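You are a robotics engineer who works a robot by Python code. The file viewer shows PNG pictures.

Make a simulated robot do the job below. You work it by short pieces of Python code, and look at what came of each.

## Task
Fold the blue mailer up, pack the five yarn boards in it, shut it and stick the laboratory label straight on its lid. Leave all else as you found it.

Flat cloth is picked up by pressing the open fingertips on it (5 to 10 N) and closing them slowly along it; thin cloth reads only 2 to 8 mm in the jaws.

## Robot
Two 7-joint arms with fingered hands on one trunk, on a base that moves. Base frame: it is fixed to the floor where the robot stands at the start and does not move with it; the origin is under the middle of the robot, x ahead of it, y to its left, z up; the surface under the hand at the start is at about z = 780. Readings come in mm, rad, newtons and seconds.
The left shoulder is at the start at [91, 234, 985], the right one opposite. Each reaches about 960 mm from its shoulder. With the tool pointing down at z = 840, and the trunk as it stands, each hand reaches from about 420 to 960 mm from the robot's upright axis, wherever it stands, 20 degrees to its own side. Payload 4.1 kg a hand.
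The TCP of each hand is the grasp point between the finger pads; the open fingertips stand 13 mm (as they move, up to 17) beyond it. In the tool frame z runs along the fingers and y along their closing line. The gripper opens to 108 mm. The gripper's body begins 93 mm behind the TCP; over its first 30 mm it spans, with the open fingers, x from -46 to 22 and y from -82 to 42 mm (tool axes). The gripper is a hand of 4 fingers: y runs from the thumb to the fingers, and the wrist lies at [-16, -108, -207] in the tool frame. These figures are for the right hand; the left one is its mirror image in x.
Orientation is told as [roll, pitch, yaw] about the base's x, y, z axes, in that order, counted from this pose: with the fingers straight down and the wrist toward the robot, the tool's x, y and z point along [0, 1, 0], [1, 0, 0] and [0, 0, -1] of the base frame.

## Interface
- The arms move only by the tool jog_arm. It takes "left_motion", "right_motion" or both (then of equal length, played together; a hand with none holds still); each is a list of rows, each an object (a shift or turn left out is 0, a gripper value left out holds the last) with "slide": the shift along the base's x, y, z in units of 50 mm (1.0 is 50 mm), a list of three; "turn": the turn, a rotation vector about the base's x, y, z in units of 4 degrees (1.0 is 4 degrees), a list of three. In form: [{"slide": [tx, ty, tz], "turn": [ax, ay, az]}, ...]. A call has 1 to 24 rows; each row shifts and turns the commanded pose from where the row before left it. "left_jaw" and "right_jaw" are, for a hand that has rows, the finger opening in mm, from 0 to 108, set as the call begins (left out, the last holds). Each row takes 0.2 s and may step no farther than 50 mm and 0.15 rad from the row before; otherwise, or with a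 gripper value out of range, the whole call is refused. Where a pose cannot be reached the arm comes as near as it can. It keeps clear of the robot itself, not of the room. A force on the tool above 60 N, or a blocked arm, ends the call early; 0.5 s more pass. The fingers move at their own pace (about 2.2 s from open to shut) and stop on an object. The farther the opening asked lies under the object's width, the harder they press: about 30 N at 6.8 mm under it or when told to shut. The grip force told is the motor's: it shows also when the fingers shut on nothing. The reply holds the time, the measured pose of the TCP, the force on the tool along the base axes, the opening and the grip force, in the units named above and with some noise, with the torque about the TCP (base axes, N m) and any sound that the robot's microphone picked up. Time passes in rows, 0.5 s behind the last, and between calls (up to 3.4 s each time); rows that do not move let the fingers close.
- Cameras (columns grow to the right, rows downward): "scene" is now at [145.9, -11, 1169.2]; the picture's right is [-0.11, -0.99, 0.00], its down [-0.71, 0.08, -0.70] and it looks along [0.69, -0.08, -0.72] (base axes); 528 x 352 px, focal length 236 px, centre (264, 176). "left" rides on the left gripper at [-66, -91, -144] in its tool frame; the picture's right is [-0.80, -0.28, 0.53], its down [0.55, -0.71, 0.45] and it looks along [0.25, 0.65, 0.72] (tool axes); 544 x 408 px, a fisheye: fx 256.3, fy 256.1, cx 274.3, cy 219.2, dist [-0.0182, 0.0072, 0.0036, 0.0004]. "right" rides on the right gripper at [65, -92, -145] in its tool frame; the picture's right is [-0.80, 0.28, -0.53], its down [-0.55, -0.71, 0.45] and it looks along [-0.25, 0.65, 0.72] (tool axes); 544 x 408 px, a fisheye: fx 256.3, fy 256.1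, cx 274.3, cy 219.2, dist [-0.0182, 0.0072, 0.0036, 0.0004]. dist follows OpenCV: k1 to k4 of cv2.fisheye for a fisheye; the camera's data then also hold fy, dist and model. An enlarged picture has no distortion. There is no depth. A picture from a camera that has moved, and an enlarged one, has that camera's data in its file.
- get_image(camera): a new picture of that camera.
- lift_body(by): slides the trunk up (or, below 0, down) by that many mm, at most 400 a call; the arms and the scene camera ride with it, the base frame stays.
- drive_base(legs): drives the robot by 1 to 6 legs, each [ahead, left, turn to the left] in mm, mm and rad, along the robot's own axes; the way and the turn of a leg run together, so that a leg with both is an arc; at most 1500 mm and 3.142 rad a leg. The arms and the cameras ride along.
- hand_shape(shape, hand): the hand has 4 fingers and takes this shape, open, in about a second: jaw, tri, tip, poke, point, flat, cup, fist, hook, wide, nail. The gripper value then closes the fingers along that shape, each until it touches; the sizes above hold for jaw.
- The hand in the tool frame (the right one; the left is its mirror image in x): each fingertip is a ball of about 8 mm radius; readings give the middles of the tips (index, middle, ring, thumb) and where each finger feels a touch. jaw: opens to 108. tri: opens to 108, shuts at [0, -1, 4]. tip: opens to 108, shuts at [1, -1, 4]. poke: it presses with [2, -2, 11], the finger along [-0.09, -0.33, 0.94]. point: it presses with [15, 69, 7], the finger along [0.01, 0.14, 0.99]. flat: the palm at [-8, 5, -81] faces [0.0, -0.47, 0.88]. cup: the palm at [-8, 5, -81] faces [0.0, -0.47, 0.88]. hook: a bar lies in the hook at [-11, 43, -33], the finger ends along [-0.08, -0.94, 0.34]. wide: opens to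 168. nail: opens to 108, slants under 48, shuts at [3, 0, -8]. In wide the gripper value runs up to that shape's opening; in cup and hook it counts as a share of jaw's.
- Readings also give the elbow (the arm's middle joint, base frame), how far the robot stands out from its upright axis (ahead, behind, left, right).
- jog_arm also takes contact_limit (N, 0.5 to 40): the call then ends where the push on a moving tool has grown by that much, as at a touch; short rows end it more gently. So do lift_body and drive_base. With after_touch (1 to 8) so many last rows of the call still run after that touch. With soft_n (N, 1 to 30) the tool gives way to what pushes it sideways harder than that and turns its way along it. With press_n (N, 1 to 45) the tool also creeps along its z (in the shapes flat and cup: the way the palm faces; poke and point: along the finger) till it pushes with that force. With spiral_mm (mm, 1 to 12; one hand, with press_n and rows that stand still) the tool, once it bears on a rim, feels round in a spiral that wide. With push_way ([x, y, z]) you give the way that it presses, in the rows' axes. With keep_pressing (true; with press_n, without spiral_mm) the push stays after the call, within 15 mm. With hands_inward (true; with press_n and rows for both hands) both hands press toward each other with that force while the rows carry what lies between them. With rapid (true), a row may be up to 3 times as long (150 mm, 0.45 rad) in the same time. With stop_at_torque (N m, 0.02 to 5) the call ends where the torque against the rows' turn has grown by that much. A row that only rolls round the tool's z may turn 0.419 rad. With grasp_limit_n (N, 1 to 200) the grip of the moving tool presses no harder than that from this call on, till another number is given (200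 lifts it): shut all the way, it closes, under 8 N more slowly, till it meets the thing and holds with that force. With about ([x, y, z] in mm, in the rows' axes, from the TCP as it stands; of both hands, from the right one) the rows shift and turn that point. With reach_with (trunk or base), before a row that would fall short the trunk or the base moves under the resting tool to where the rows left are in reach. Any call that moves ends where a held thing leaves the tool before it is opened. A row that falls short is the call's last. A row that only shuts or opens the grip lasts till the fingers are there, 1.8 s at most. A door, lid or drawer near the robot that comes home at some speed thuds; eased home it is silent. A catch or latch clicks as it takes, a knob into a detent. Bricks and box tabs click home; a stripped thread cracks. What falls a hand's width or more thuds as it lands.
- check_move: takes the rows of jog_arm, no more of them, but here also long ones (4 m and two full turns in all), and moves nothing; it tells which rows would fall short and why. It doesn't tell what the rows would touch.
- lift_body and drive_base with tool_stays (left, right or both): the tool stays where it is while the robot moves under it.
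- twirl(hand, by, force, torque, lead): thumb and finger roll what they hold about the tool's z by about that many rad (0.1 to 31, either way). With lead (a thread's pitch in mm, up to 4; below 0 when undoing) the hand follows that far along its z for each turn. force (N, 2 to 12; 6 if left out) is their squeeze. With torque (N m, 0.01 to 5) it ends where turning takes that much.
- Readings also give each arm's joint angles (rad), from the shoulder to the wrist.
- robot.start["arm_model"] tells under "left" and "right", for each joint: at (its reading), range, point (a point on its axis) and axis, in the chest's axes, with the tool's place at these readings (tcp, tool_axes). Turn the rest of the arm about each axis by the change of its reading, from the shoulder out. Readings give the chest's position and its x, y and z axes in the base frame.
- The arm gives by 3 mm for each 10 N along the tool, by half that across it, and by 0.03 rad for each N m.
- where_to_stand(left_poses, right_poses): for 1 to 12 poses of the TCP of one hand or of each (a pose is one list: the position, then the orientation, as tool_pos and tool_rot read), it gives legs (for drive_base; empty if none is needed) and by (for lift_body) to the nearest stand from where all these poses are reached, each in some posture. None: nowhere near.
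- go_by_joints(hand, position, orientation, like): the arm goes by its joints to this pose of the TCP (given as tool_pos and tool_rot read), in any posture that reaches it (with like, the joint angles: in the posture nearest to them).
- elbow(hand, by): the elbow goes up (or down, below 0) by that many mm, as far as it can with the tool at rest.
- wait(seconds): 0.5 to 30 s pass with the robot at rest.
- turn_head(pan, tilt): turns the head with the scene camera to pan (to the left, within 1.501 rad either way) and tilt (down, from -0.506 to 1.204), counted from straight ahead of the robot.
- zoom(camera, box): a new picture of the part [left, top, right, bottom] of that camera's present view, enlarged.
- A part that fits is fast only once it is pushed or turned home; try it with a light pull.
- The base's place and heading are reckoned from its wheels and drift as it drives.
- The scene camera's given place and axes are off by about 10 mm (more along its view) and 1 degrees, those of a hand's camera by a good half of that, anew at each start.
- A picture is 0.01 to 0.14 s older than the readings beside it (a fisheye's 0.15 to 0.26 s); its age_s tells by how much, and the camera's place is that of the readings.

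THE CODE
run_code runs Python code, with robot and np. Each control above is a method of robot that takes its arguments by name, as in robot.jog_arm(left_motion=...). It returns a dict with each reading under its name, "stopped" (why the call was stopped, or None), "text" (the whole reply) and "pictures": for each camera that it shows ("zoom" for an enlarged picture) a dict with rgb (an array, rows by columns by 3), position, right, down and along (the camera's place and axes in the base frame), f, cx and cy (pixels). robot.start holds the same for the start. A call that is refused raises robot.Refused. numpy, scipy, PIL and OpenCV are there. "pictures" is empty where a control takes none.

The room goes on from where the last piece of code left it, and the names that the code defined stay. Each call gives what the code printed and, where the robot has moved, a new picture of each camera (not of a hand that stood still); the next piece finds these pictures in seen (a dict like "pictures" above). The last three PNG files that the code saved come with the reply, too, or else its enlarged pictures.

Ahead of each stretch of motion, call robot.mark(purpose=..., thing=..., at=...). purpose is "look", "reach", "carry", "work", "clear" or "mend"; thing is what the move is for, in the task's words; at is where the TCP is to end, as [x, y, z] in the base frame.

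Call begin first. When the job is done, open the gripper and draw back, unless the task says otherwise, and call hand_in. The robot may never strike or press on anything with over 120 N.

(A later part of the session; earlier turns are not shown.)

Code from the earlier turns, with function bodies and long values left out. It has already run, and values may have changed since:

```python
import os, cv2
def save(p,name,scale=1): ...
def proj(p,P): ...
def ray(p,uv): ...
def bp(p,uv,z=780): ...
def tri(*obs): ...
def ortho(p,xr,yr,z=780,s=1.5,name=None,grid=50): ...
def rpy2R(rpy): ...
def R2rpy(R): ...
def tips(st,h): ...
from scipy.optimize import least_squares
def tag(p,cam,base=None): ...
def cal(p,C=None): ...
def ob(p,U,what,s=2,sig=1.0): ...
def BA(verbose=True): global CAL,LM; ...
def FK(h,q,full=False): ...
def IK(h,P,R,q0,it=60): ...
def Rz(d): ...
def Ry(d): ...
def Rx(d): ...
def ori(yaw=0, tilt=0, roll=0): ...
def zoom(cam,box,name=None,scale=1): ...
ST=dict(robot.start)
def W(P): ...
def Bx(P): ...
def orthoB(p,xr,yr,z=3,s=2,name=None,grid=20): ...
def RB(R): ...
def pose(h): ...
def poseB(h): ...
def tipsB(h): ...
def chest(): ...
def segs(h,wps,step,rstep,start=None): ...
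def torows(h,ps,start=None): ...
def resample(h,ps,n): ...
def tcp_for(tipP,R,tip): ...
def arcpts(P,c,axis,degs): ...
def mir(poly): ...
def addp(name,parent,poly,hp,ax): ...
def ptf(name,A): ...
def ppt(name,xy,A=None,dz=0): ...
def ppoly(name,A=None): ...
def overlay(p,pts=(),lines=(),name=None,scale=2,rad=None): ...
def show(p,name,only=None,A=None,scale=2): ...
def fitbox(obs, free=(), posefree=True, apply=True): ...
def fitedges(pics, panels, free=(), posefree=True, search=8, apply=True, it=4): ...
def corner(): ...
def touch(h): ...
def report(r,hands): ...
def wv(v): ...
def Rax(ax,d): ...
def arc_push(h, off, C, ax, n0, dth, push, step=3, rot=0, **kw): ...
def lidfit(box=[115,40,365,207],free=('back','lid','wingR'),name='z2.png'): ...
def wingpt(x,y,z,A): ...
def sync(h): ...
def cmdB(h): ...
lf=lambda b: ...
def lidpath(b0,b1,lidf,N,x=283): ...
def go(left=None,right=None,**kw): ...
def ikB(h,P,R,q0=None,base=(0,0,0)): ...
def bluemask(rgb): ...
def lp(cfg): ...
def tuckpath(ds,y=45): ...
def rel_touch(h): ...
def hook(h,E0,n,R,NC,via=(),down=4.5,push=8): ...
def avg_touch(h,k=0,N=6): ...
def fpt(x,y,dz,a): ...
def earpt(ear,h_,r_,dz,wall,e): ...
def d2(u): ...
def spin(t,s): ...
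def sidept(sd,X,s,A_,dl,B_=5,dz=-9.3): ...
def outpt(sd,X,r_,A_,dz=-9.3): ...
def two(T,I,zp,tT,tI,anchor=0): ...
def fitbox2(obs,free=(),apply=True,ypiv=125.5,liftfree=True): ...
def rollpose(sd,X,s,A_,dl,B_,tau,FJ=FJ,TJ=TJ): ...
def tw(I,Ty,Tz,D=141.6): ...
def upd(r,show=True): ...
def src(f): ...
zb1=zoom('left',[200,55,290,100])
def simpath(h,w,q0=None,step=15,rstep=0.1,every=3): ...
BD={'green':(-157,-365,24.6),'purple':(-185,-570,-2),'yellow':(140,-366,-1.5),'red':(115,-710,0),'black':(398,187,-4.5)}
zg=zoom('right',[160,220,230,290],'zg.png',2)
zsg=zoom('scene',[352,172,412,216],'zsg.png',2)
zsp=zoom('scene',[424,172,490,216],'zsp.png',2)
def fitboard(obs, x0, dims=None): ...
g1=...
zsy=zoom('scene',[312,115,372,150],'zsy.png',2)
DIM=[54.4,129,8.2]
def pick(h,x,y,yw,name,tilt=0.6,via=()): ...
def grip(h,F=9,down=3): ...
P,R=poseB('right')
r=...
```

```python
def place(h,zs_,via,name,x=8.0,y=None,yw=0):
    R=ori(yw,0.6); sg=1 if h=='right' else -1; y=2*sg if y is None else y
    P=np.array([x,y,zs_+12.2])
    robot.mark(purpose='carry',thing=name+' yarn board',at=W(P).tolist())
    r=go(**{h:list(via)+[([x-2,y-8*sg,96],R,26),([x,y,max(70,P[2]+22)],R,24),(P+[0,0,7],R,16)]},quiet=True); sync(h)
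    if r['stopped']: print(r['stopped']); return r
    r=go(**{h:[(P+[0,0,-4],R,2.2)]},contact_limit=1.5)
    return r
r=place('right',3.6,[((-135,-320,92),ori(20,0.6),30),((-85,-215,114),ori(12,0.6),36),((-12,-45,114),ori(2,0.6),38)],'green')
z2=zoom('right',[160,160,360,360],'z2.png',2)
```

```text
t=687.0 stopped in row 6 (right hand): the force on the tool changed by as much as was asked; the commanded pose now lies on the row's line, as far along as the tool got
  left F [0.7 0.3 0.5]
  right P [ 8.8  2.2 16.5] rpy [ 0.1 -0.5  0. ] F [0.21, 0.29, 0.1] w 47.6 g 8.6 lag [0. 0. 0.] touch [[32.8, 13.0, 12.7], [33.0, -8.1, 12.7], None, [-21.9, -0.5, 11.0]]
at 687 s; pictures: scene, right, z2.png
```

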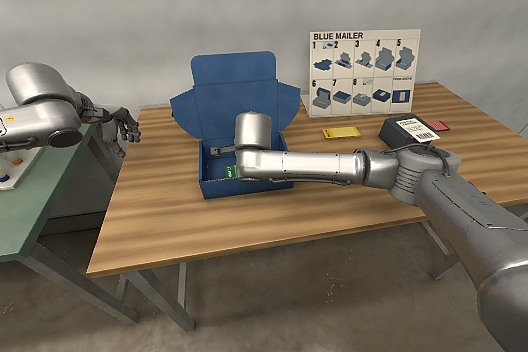

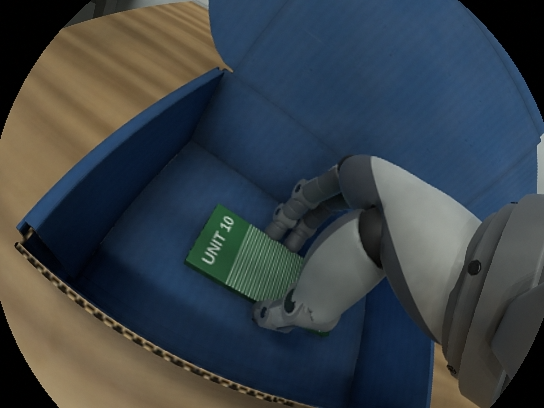

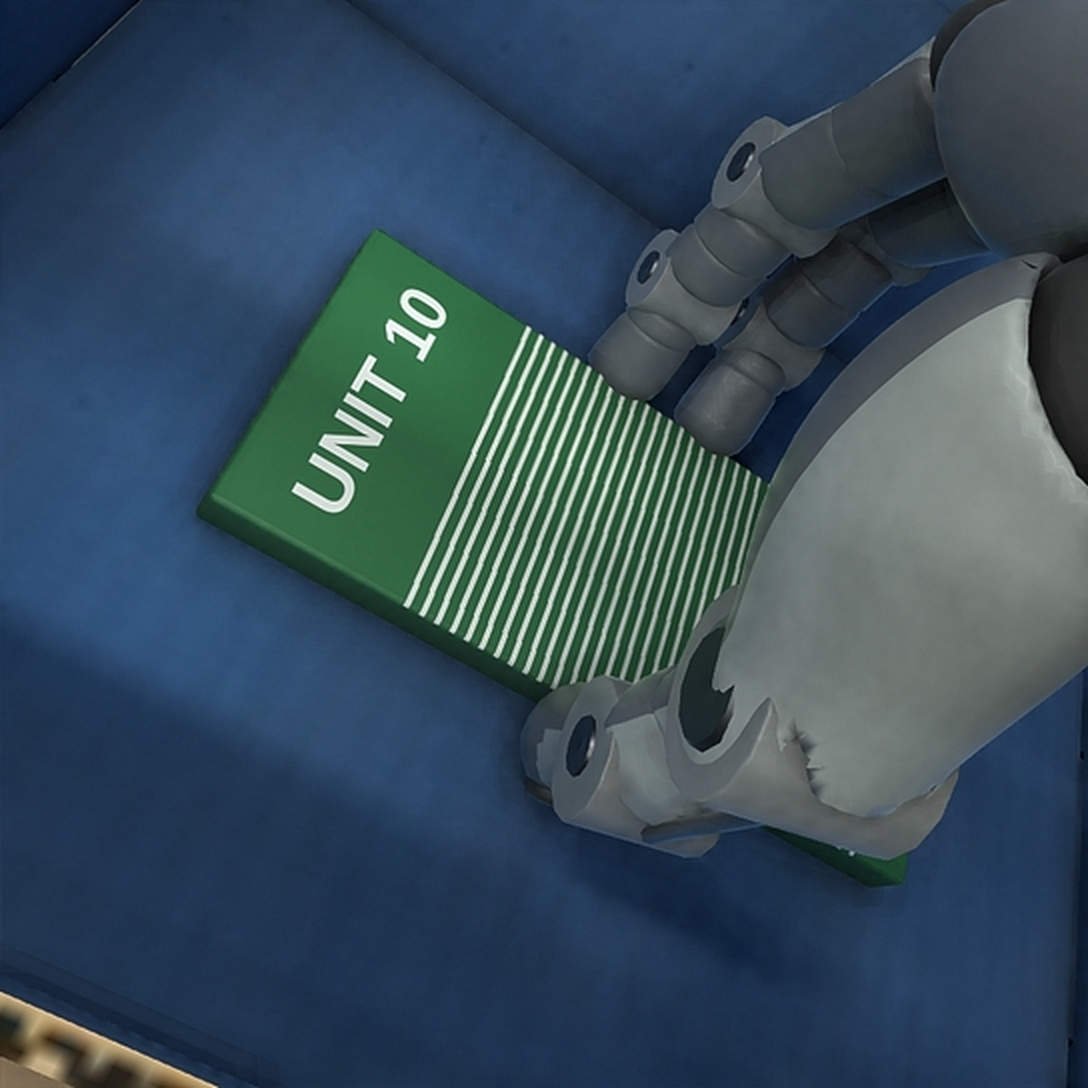

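```python
def release(h,name):
    sync(h); P,R=cmdB(h)
    robot.mark(purpose='clear',thing=name+' yarn board',at=W([P[0],P[1],100]).tolist())
    r=go(**{h:[(P+[0,0,0.3],R)]},hold=1,quiet=True,**{h+'_jaw':72})
    return P,R
P,R=release('right','green')
print(ST['right_width'])
r=pick('right',-185.3,-573.8,-2.5,'purple',via=[(P+[0,0,22],R,12),((4,-6,100),R,30),((-50,-170,112),ori(0,0.6),42),((-165,-500,88),ori(-2,0.6),42),((-184,-566,60),ori(-2.5,0.6),30)])
z2=zoom('right',[160,160,360,360],'z2.png',2)
zs=zoom('scene',[170,115,320,215],'zs.png',2)
```

```text
74.2
[[-141.8, -565.7, 13.5], [-143.0, -585.4, 13.9], [-230.3, -576.2, 14.8]]
t=697.5 stopped in row 5 (right hand): the force on the tool changed by as much as was asked; the commanded pose now lies on the row's line, as far along as the tool got
  left F [ 0.9 -0.1  0.7]
  right P [-184.9 -571.8   14. ] rpy [ 0.  -0.5 -2.7] F [-0.45, 0.9, 0.3] w 58.1 g 9.2 lag [0. 0. 0.] touch [None, None, None, [-218.8, -571.0, 3.9]]
[[-146.1, -564.9, 9.7], [-148.5, -582.5, 10.0], [-217.7, -573.4, 10.8]]
at 698 s; pictures: scene, right, z2.png, zs.png
```

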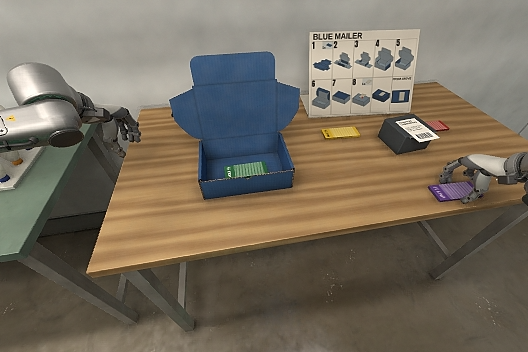

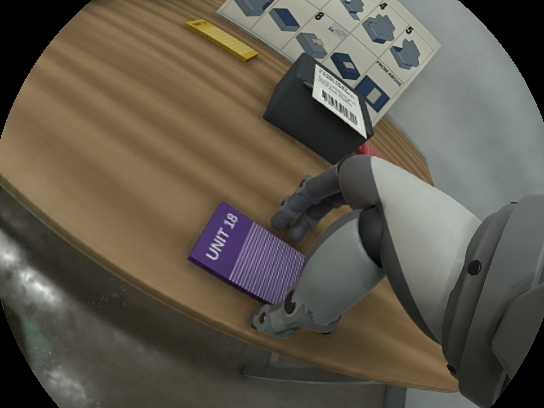

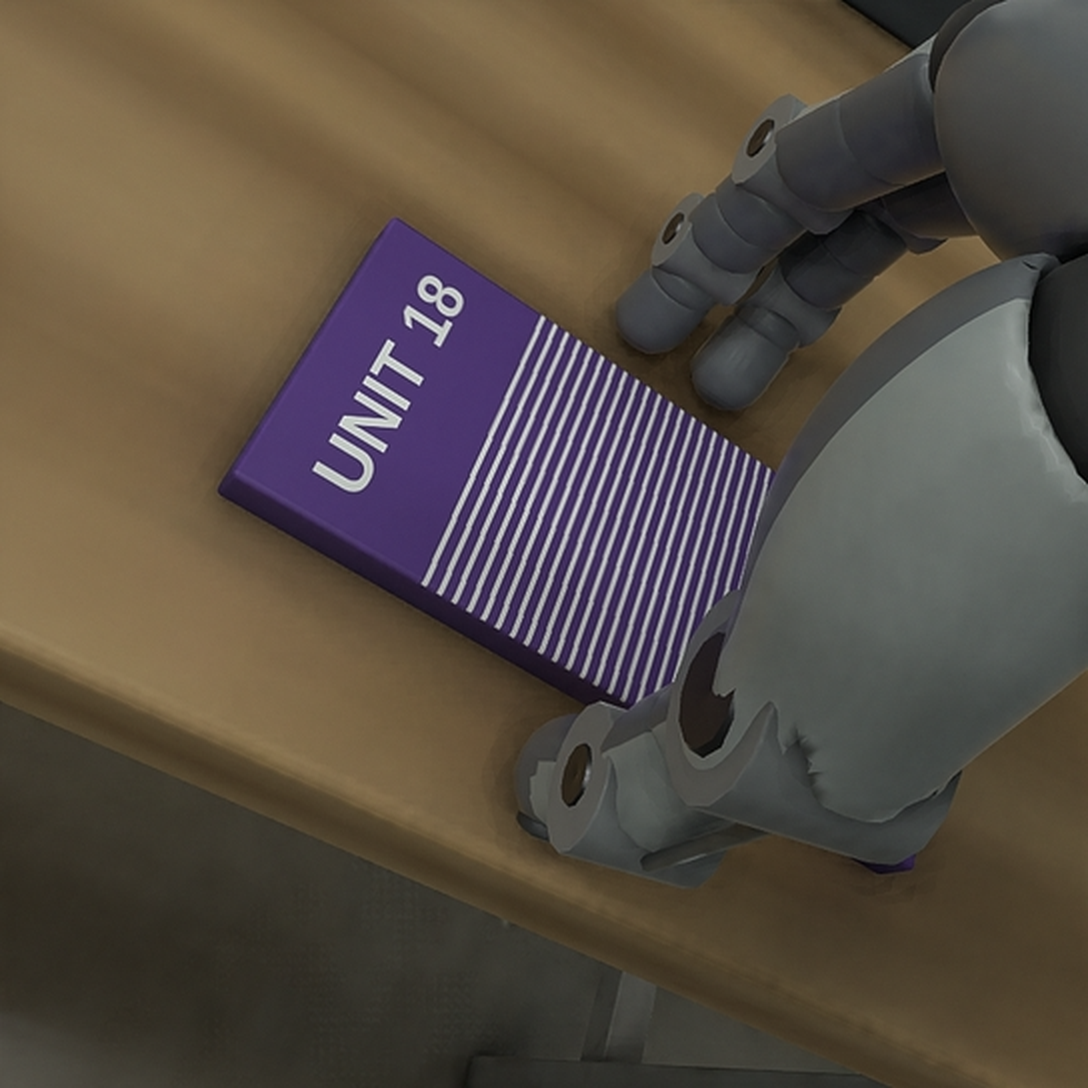

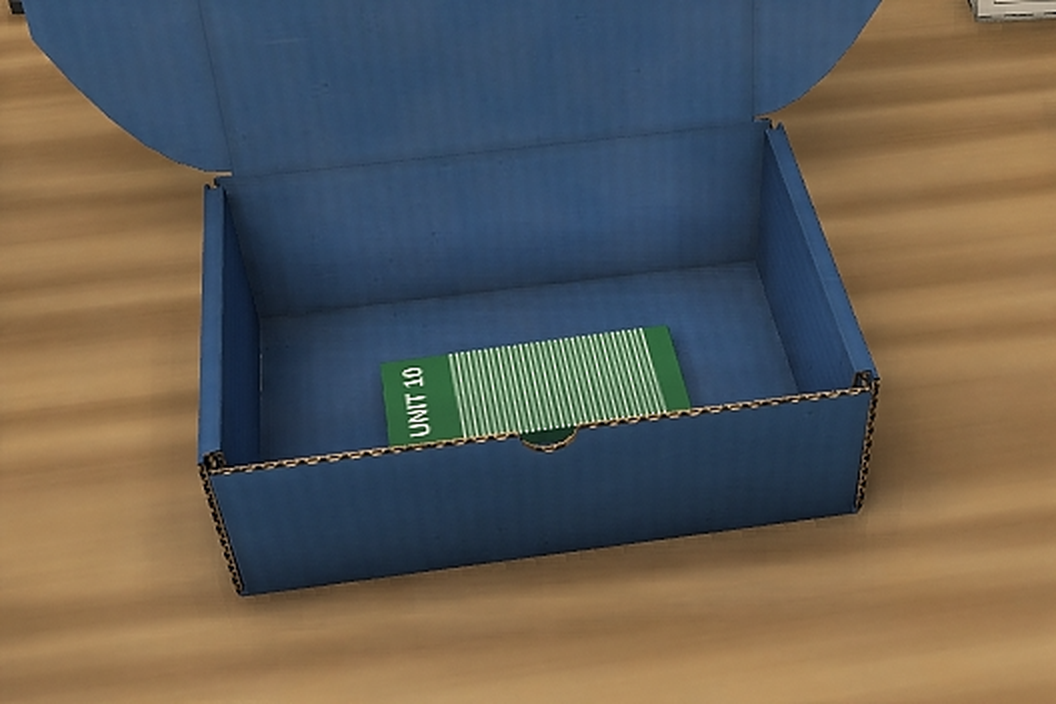

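```python
r=grip('right')
P,R=poseB('right')
robot.mark(purpose='carry',thing='purple yarn board',at=W([8,2,24]).tolist())
if 44<r['right_width']<62:
    r=go(right=[(P+[0,0,14],R,7),(P+[0,6,40],R,13)])
    print(ST['right_fingertips'],ST['right_touch'])
z2=zoom('right',[160,160,360,360],'z2.png',2)
zd=zoom('right',[240,30,400,190],'zd.png',2)
```

```text
t=699.4 
  left F [-0.   0.2 -0. ]
  right P [-184.8 -571.9   13.8] rpy [ 0.  -0.6 -2.7] F [0.67, -0.38, 3.17] w 50.6 g 9.3 lag [-0.1  0.1 -0.9] touch [[-154.9, -563.4, 9.9], [-156.3, -582.2, 8.8], None, [-211.5, -572.4, 8.5]]
[[-150.1, -563.3, 9.5], [-151.1, -582.5, 9.8], [-216.8, -574.1, 10.7]] [[10.2, 34.2, 4.7], [-9.0, 34.2, 4.4], [-27.9, -3.8, -71.2], [-3.7, -31.9, 2.7]] [[9.9, 29.4, 4.2], [-9.0, 28.9, 5.3], None, [-1.8, -26.7, 5.0]]
t=700.8 
  left F [ 1.  -0.3 -0.8]
  right P [-185.3 -565.7   53.1] rpy [ 0.  -0.6 -2.7] F [0.22, -0.02, -0.1] w 50.4 g 8.7 lag [ 0.4 -0.2  0.7] touch [[-157.0, -557.2, 48.5], [-158.2, -576.2, 48.0], None, [-212.4, -566.9, 47.8]]
[[10.2, 34.2, 4.7], [-9.0, 34.2, 4.4], [-27.9, -3.8, -71.2], [-3.7, -31.9, 2.7]] [[9.9, 27.8, 4.9], [-9.2, 27.5, 5.4], None, [-2.5, -27.1, 5.0]]
at 701 s; pictures: scene, right, z2.png, zd.png
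```

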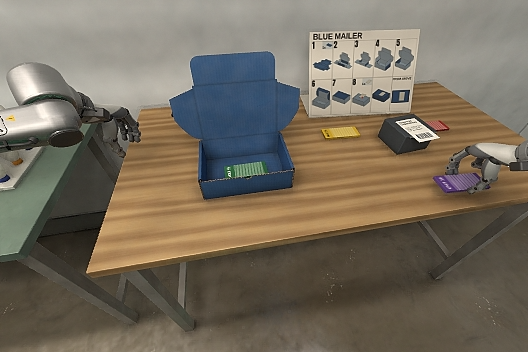

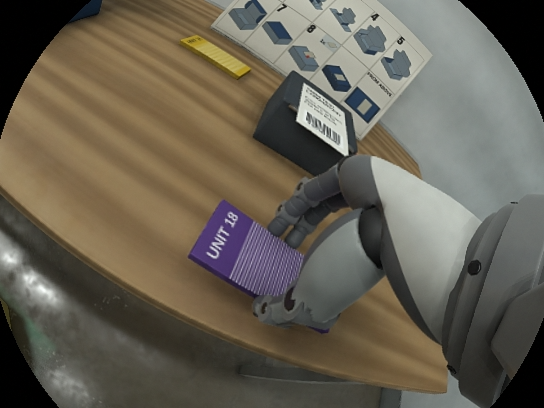

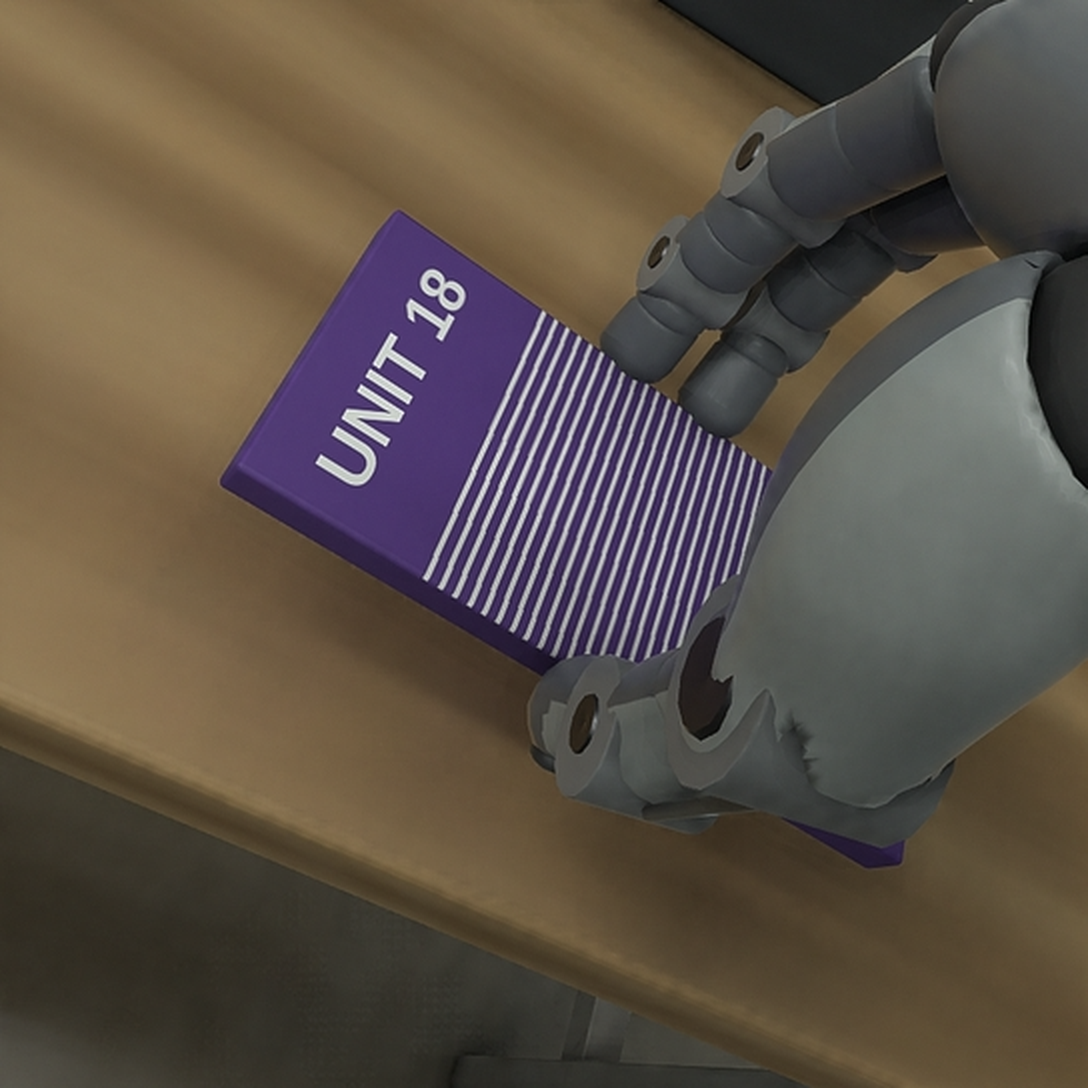

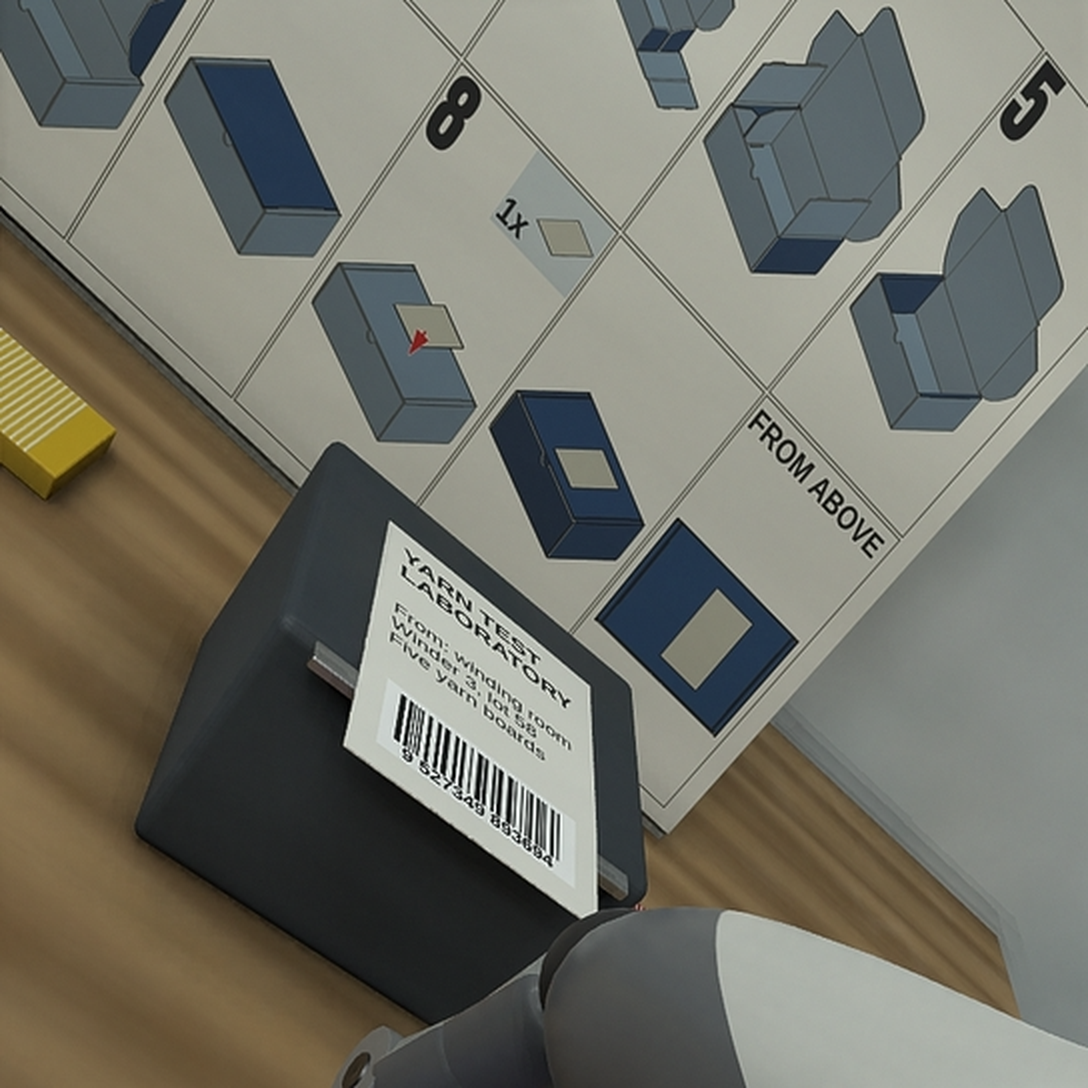

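```python
zd1=zd
zi=zoom('right',[318,92,368,142],'zi.png',2)
zlab1=zoom('right',[280,75,370,165],'zl.png',2)
zlab2=zoom('scene',[370,105,455,160],'zl2.png',2)
```

```text
at 701 s; pictures: zi.png, zl.png, zl2.png
```

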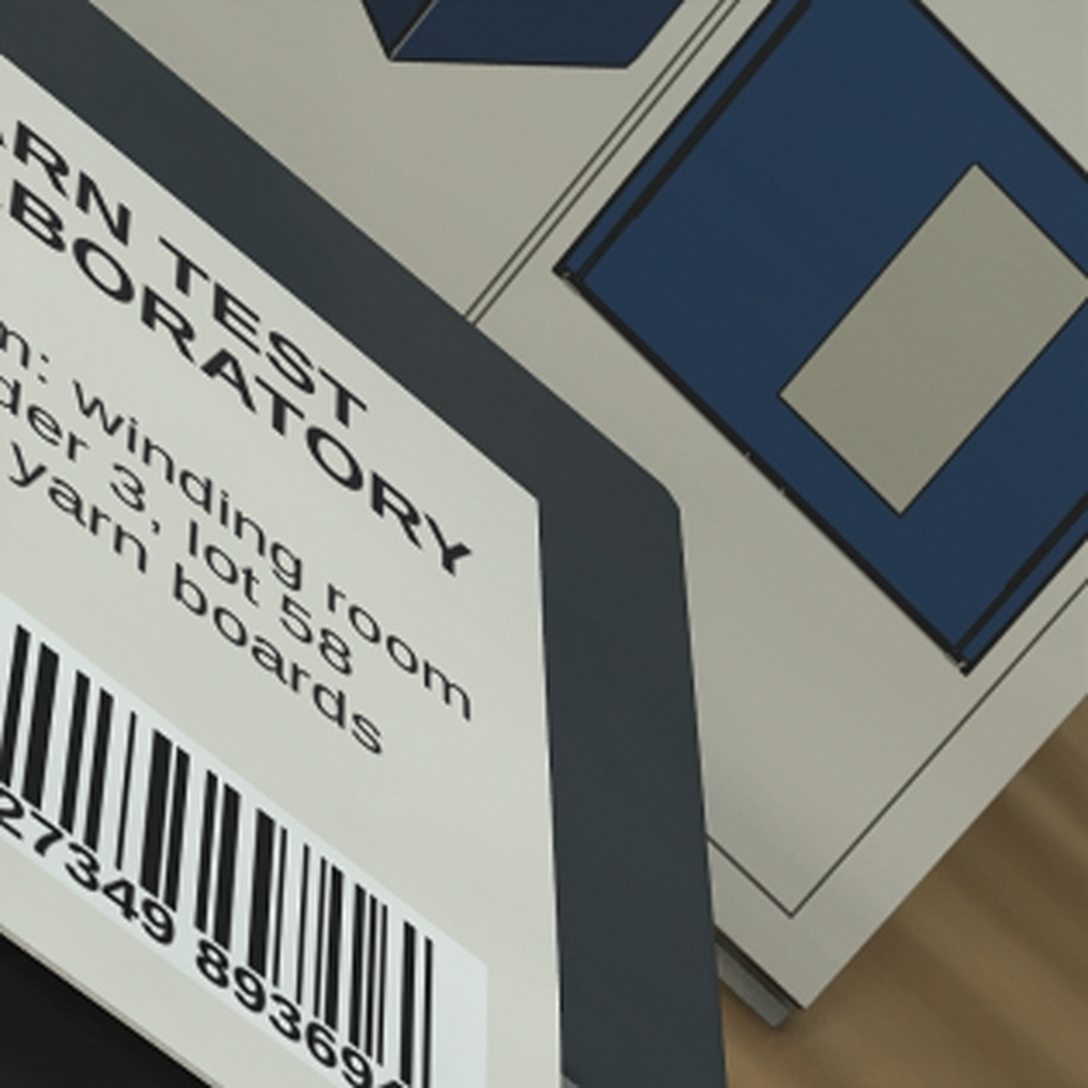

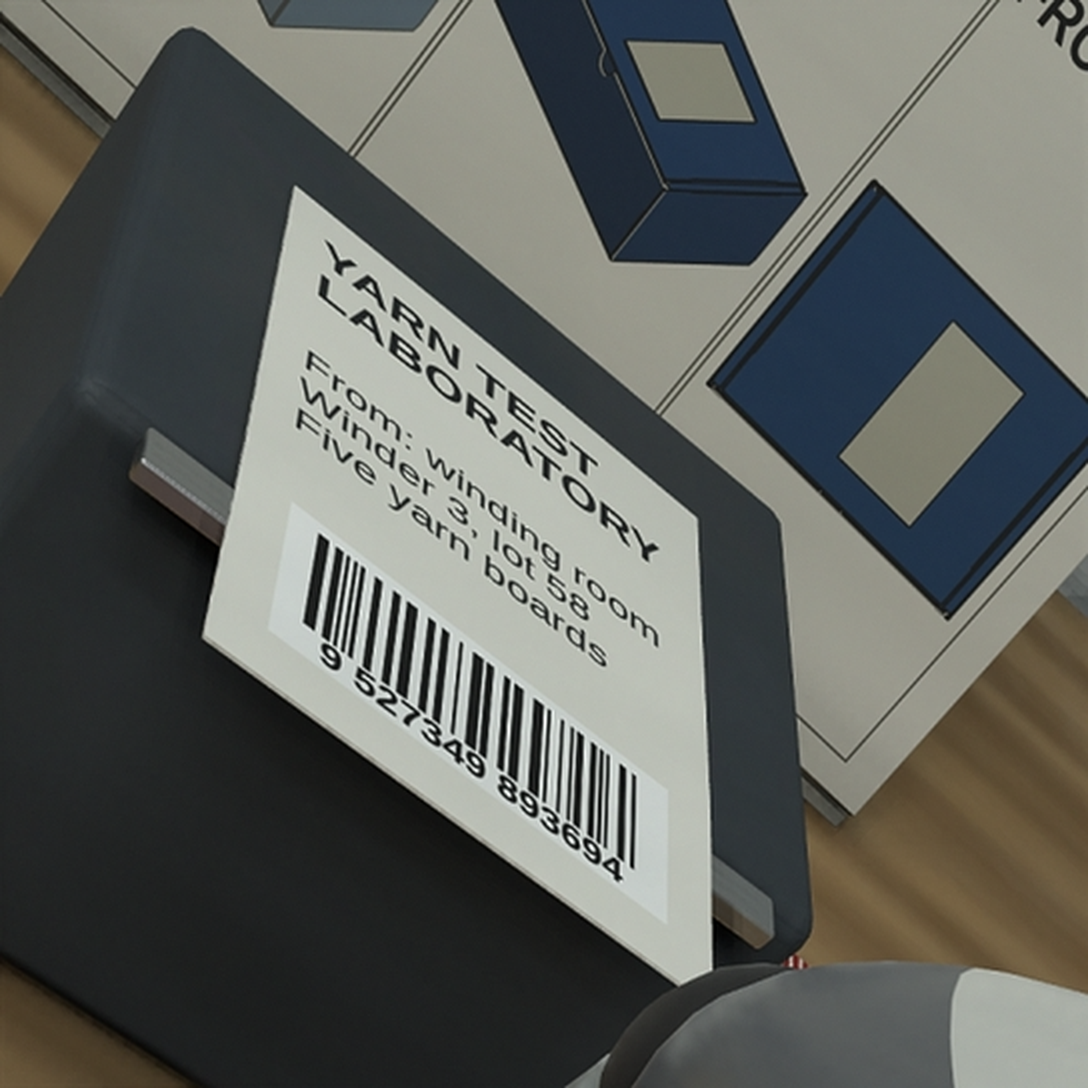

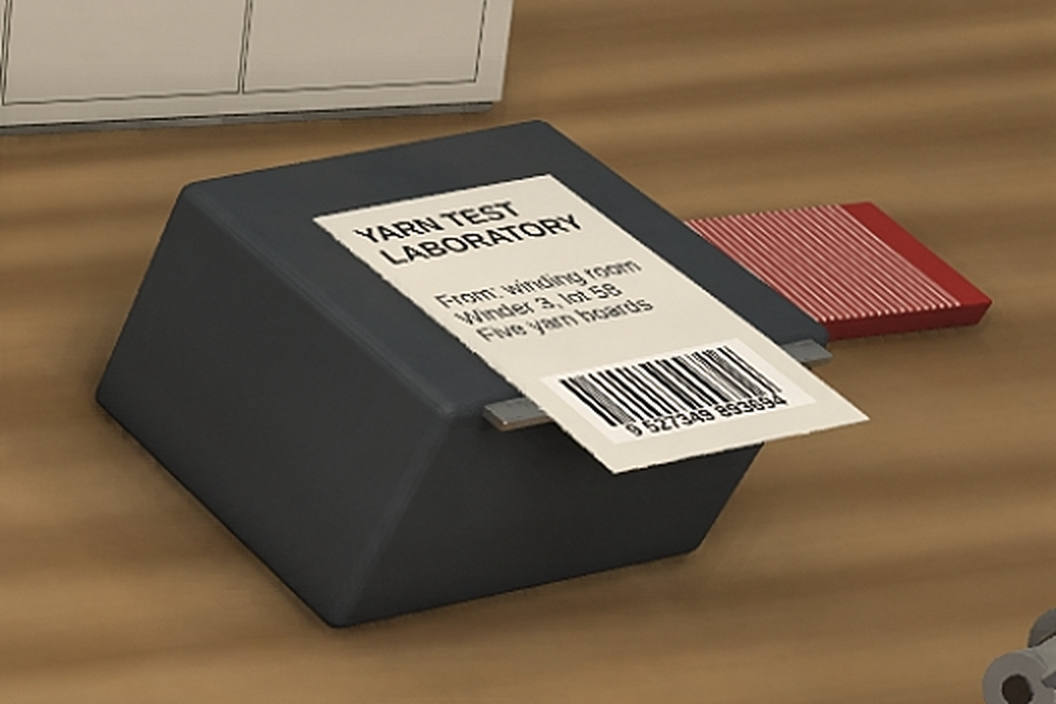

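```python
H=cv2.getPerspectiveTransform(np.float32([(679,519),(596,619),(717,735),(799,641)]),np.float32([(83,127),(-83,127),(-83,-127),(83,-127)]))
q=cv2.perspectiveTransform(np.float32([[(716,588),(662,655),(696,689),(751,623)]]),H)[0]; print(q.round(1),q.mean(0))
LAB=[]
for a,b in [((296,185),(313,217)),((698,517),(549,174)),((713,1003),(870,419)),((203,636),(615,473))]:
    X,res=tri((cal(zlab1),np.array(a)/2),(cal(zlab2),np.array(b)/2)); LAB.append(X); print(Bx(X).round(1),np.round(res,1))
r1=fitboard([(zlab2,(872,200),(1,-1,1)),(zlab2,(993,303),(-1,-1,1)),(zlab2,(979,323),(-1,-1,0))],BD['red'],DIM)
r=place('right',11.8,[((-175,-520,85),ori(-2,0.6),30),((-70,-215,114),ori(0,0.6),42),((-8,-45,114),ori(0,0.6),40)],'purple',x=4.5,y=2)
z2=zoom('right',[160,160,360,360],'z2.png',2)
```

```text
[[ 54.7  20.9]
 [-56.9  17.7]
 [-58.  -55.3]
 [ 54.9 -53.3]] [ -1.3 -17.5]
[  75.  -515.3   79.8] [1.9 1.9]
[  82.2 -590.2   79.8] [1.8 1.8]
[ -30.9 -601.6   78.9] [1.8 1.8]
[ -37.8 -527.1   78.2] [1.8 1.8]
[ 118.1 -712.4   -1.3] res mm 0.83
t=707.6 stopped in row 4 (right hand): the force on the tool changed by as much as was asked; the commanded pose now lies on the row's line, as far along as the tool got
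  left F [-0.1  0.2  0.3]
  right P [ 3.7  2.5 25.5] rpy [-0.2 -0.5  0.2] F [0.43, 0.27, 1.0] w 50.4 g 9.2 lag [0. 0. 0.] touch [[31.4, 10.1, 20.9], [32.0, -7.4, 20.7], None, [-23.2, -0.4, 19.7]]
at 708 s; pictures: scene, right, z2.png
```

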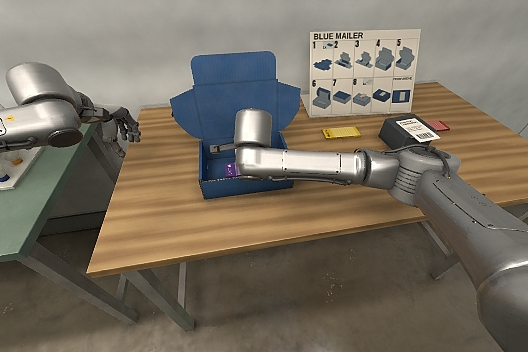

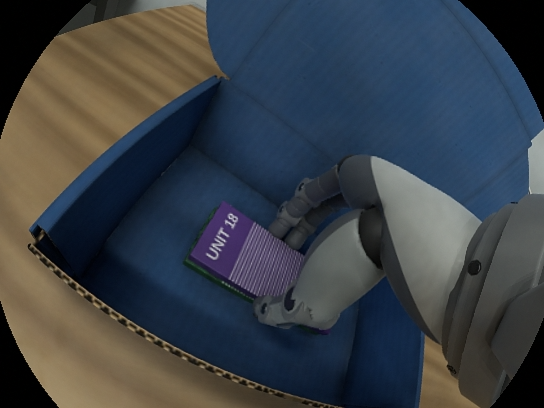

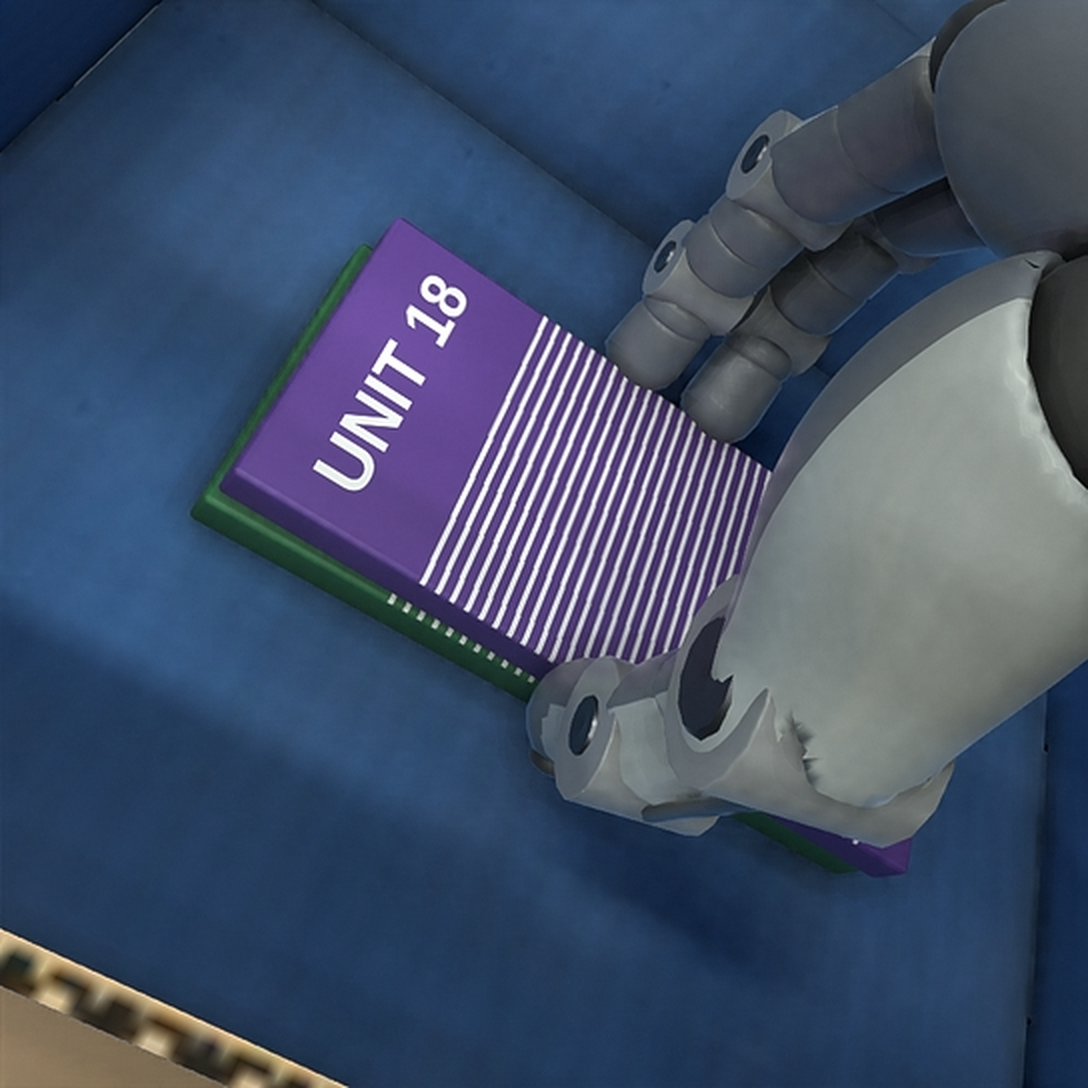

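```python
def release(h,name):
    sync(h); P,R=cmdB(h)
    robot.mark(purpose='clear',thing=name+' yarn board',at=W([P[0],P[1],100]).tolist())
    r=go(**{h:[(P+[0,0,0.3],R)]},hold=1,quiet=True,grasp_limit_n=200,**{h+'_jaw':72})
    return P,R
P,R=release('right','purple')
print(ST['right_width'])
r=pick('right',141,-367,-2.6,'yellow',via=[(P+[0,0,22],R,12),((2,-6,100),R,30),((4,-170,112),ori(-1,0.6),42),((70,-295,98),ori(-2,0.6),42),((135,-358,60),ori(-2.6,0.6),30)])
z2=zoom('right',[160,160,360,360],'z2.png',2)
zs=zoom('scene',[170,115,320,215],'zs.png',2)
```

```text
73.3
[[185.7, -358.1, 16.4], [184.6, -377.6, 17.9], [97.4, -368.1, 16.8]]
t=715.9 stopped in row 6 (right hand): the force on the tool changed by as much as was asked; the commanded pose now lies on the row's line, as far along as the tool got
  left F [ 0.3  0.7 -0.3]
  right P [ 140.4 -364.7   12.8] rpy [ 0.2 -0.6 -3. ] F [0.17, -0.15, 0.3] w 73.3 g 0.1 lag [0. 0. 0.] touch [None, None, None, [92.0, -363.3, 0.4]]
[[184.8, -358.3, 8.6], [183.5, -377.8, 10.1], [96.4, -367.6, 9.6]]
at 716 s; pictures: scene, right, z2.png, zs.png
```

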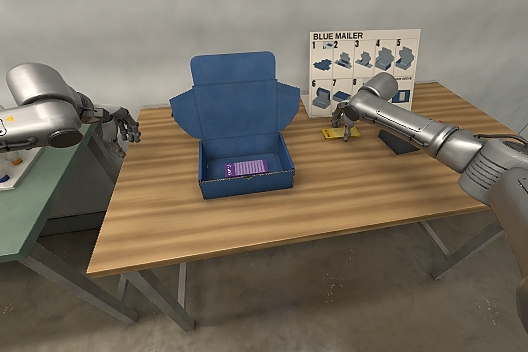

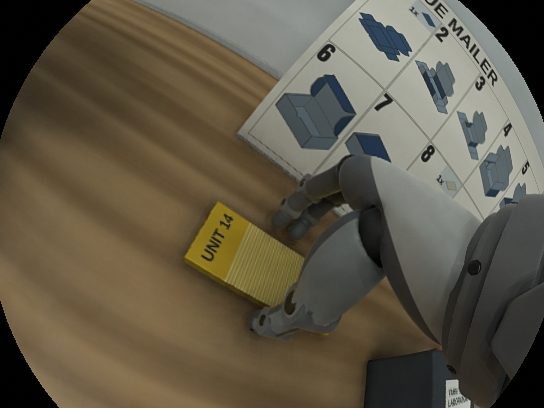

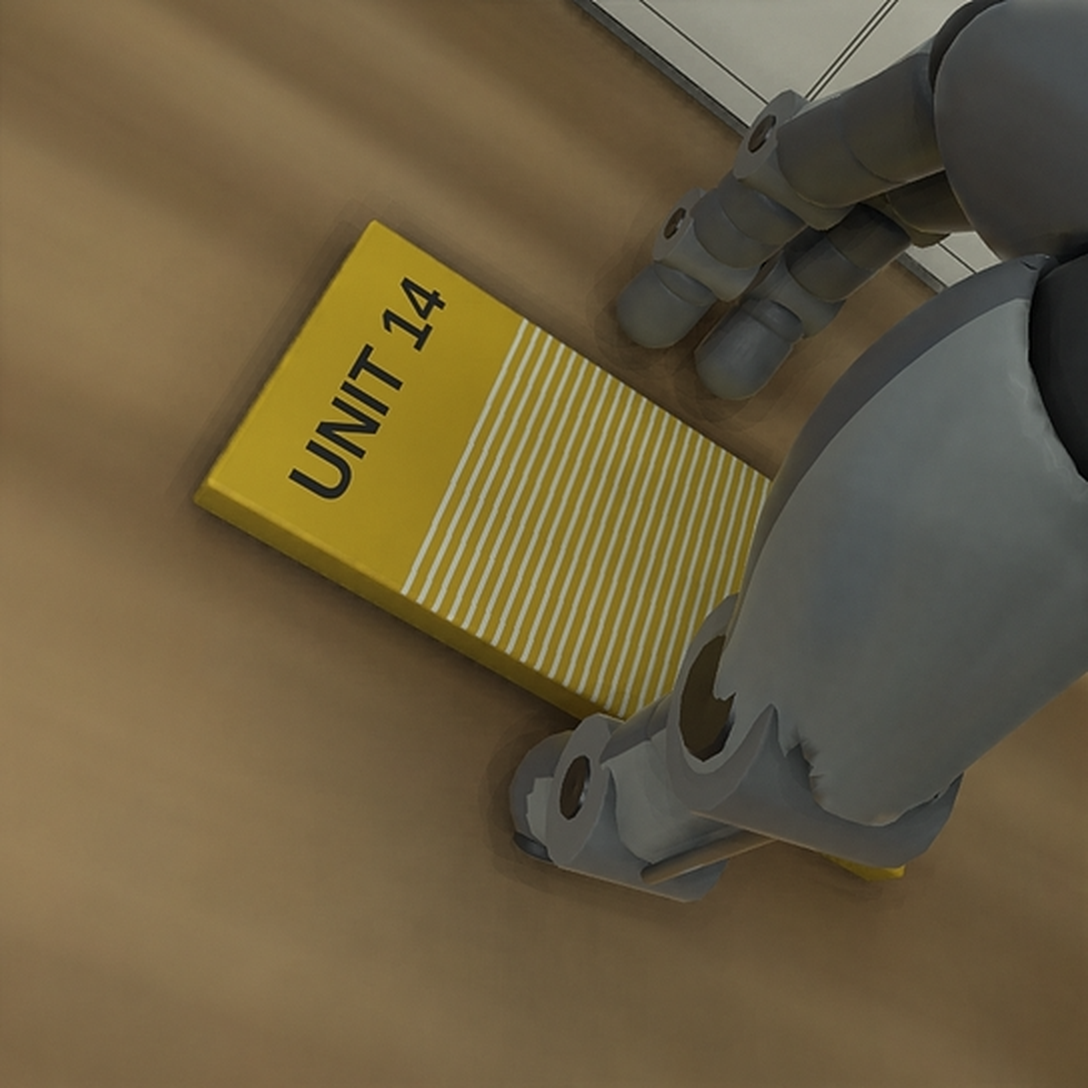

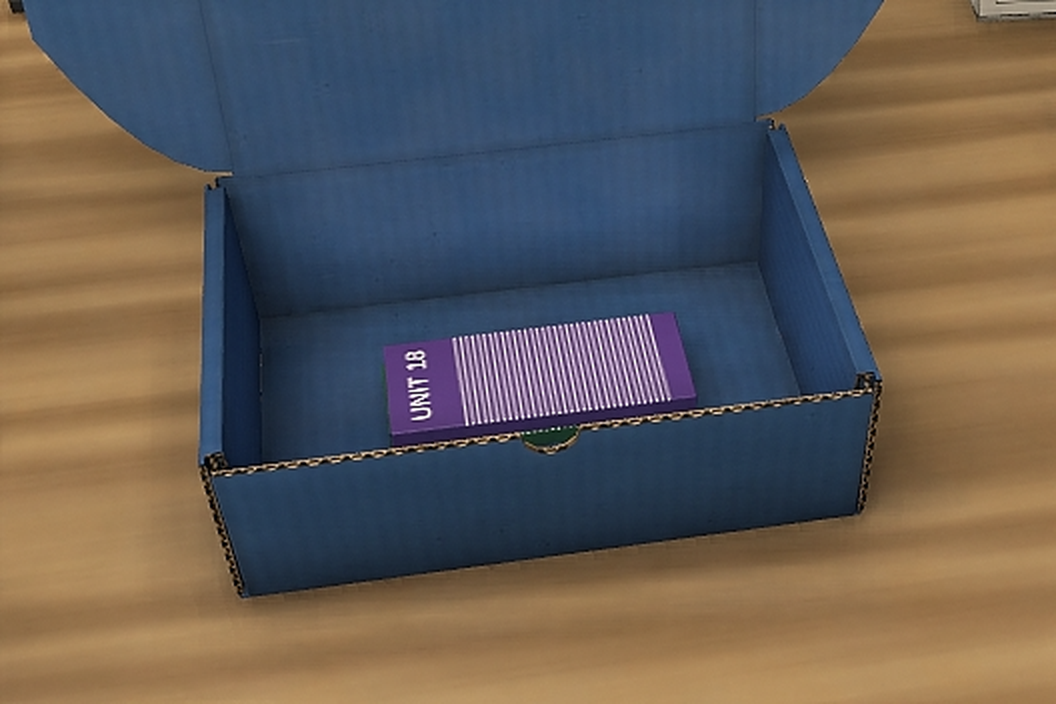

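```python
z6=zoom('right',[265,55,395,185],'z6.png',2)
r=grip('right')
P,R=poseB('right'); ft=np.array(ST['right_fingertips']); yc=(ft[:2,1].mean()+ft[3,1])/2; print(yc)
robot.mark(purpose='carry',thing='yellow yarn board',at=W([5,2,32]).tolist())
if 44<r['right_width']<62:
    r=go(right=[(P+[0,0,14],R,7),(P+[-5,4,40],R,13)])
    print(ST['right_touch'])
    if r['right_width']>44 and touch('right') is not None:
        r=place('right',20.0,[((95,-335,88),ori(-2,0.6),30),((15,-225,114),ori(-1,0.6),40),((2,-45,114),ori(0,0.6),40)],'yellow',x=4.5-yc,y=0.5)
z2=zoom('right',[160,160,360,360],'z2.png',2)
```

```text
t=718.6 
  left F [-0.   0.1 -0.1]
  right P [ 140.2 -364.6   12.6] rpy [ 0.1 -0.5 -3. ] F [-0.85, -0.23, 2.6] w 49.2 g 8.7 lag [ 0.1  0.  -0.8] touch [[164.2, -355.1, 8.9], [163.5, -374.9, 9.2], None, [106.6, -366.5, 6.5]]
[[169.6, -355.9, 8.9], [169.5, -375.2, 9.5], [103.1, -366.2, 8.9]] [[10.2, 28.9, 4.0], [-9.1, 29.8, 3.3], [-27.3, -4.1, -71.3], [-3.5, -37.0, 3.4]] [[10.7, 23.5, 3.9], [-9.1, 23.8, 3.6], None, [-3.7, -33.5, 5.8]]
-3.8249999999999993
t=720.3 
  left F [ 0.  -0.3  0.4]
  right P [ 135.2 -361.9   50.9] rpy [ 0.2 -0.5 -3. ] F [0.13, -0.06, 0.5] w 49.1 g 8.7 lag [-0.   1.3  1.7] touch [[159.5, -352.7, 47.4], [158.3, -372.3, 47.5], None, [104.8, -363.4, 47.1]]
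[[10.4, 23.8, 3.7], [-9.2, 23.6, 3.6], None, [-3.1, -30.3, 3.5]]
t=726.4 stopped in row 5 (right hand): the force on the tool changed by as much as was asked; the commanded pose now lies on the row's line, as far along as the tool got
  left F [-0.2 -0.2  0.6]
  right P [ 9.   0.2 32.9] rpy [-0.5 -0.4  0.3] F [0.23, 0.52, 1.2] w 48.9 g 8.9 lag [0. 0. 0.] touch [[33.2, 10.6, 29.2], [33.0, -8.8, 29.2], None, [-21.9, -2.5, 29.3]]
at 726 s; pictures: scene, right, z6.png, z2.png
```

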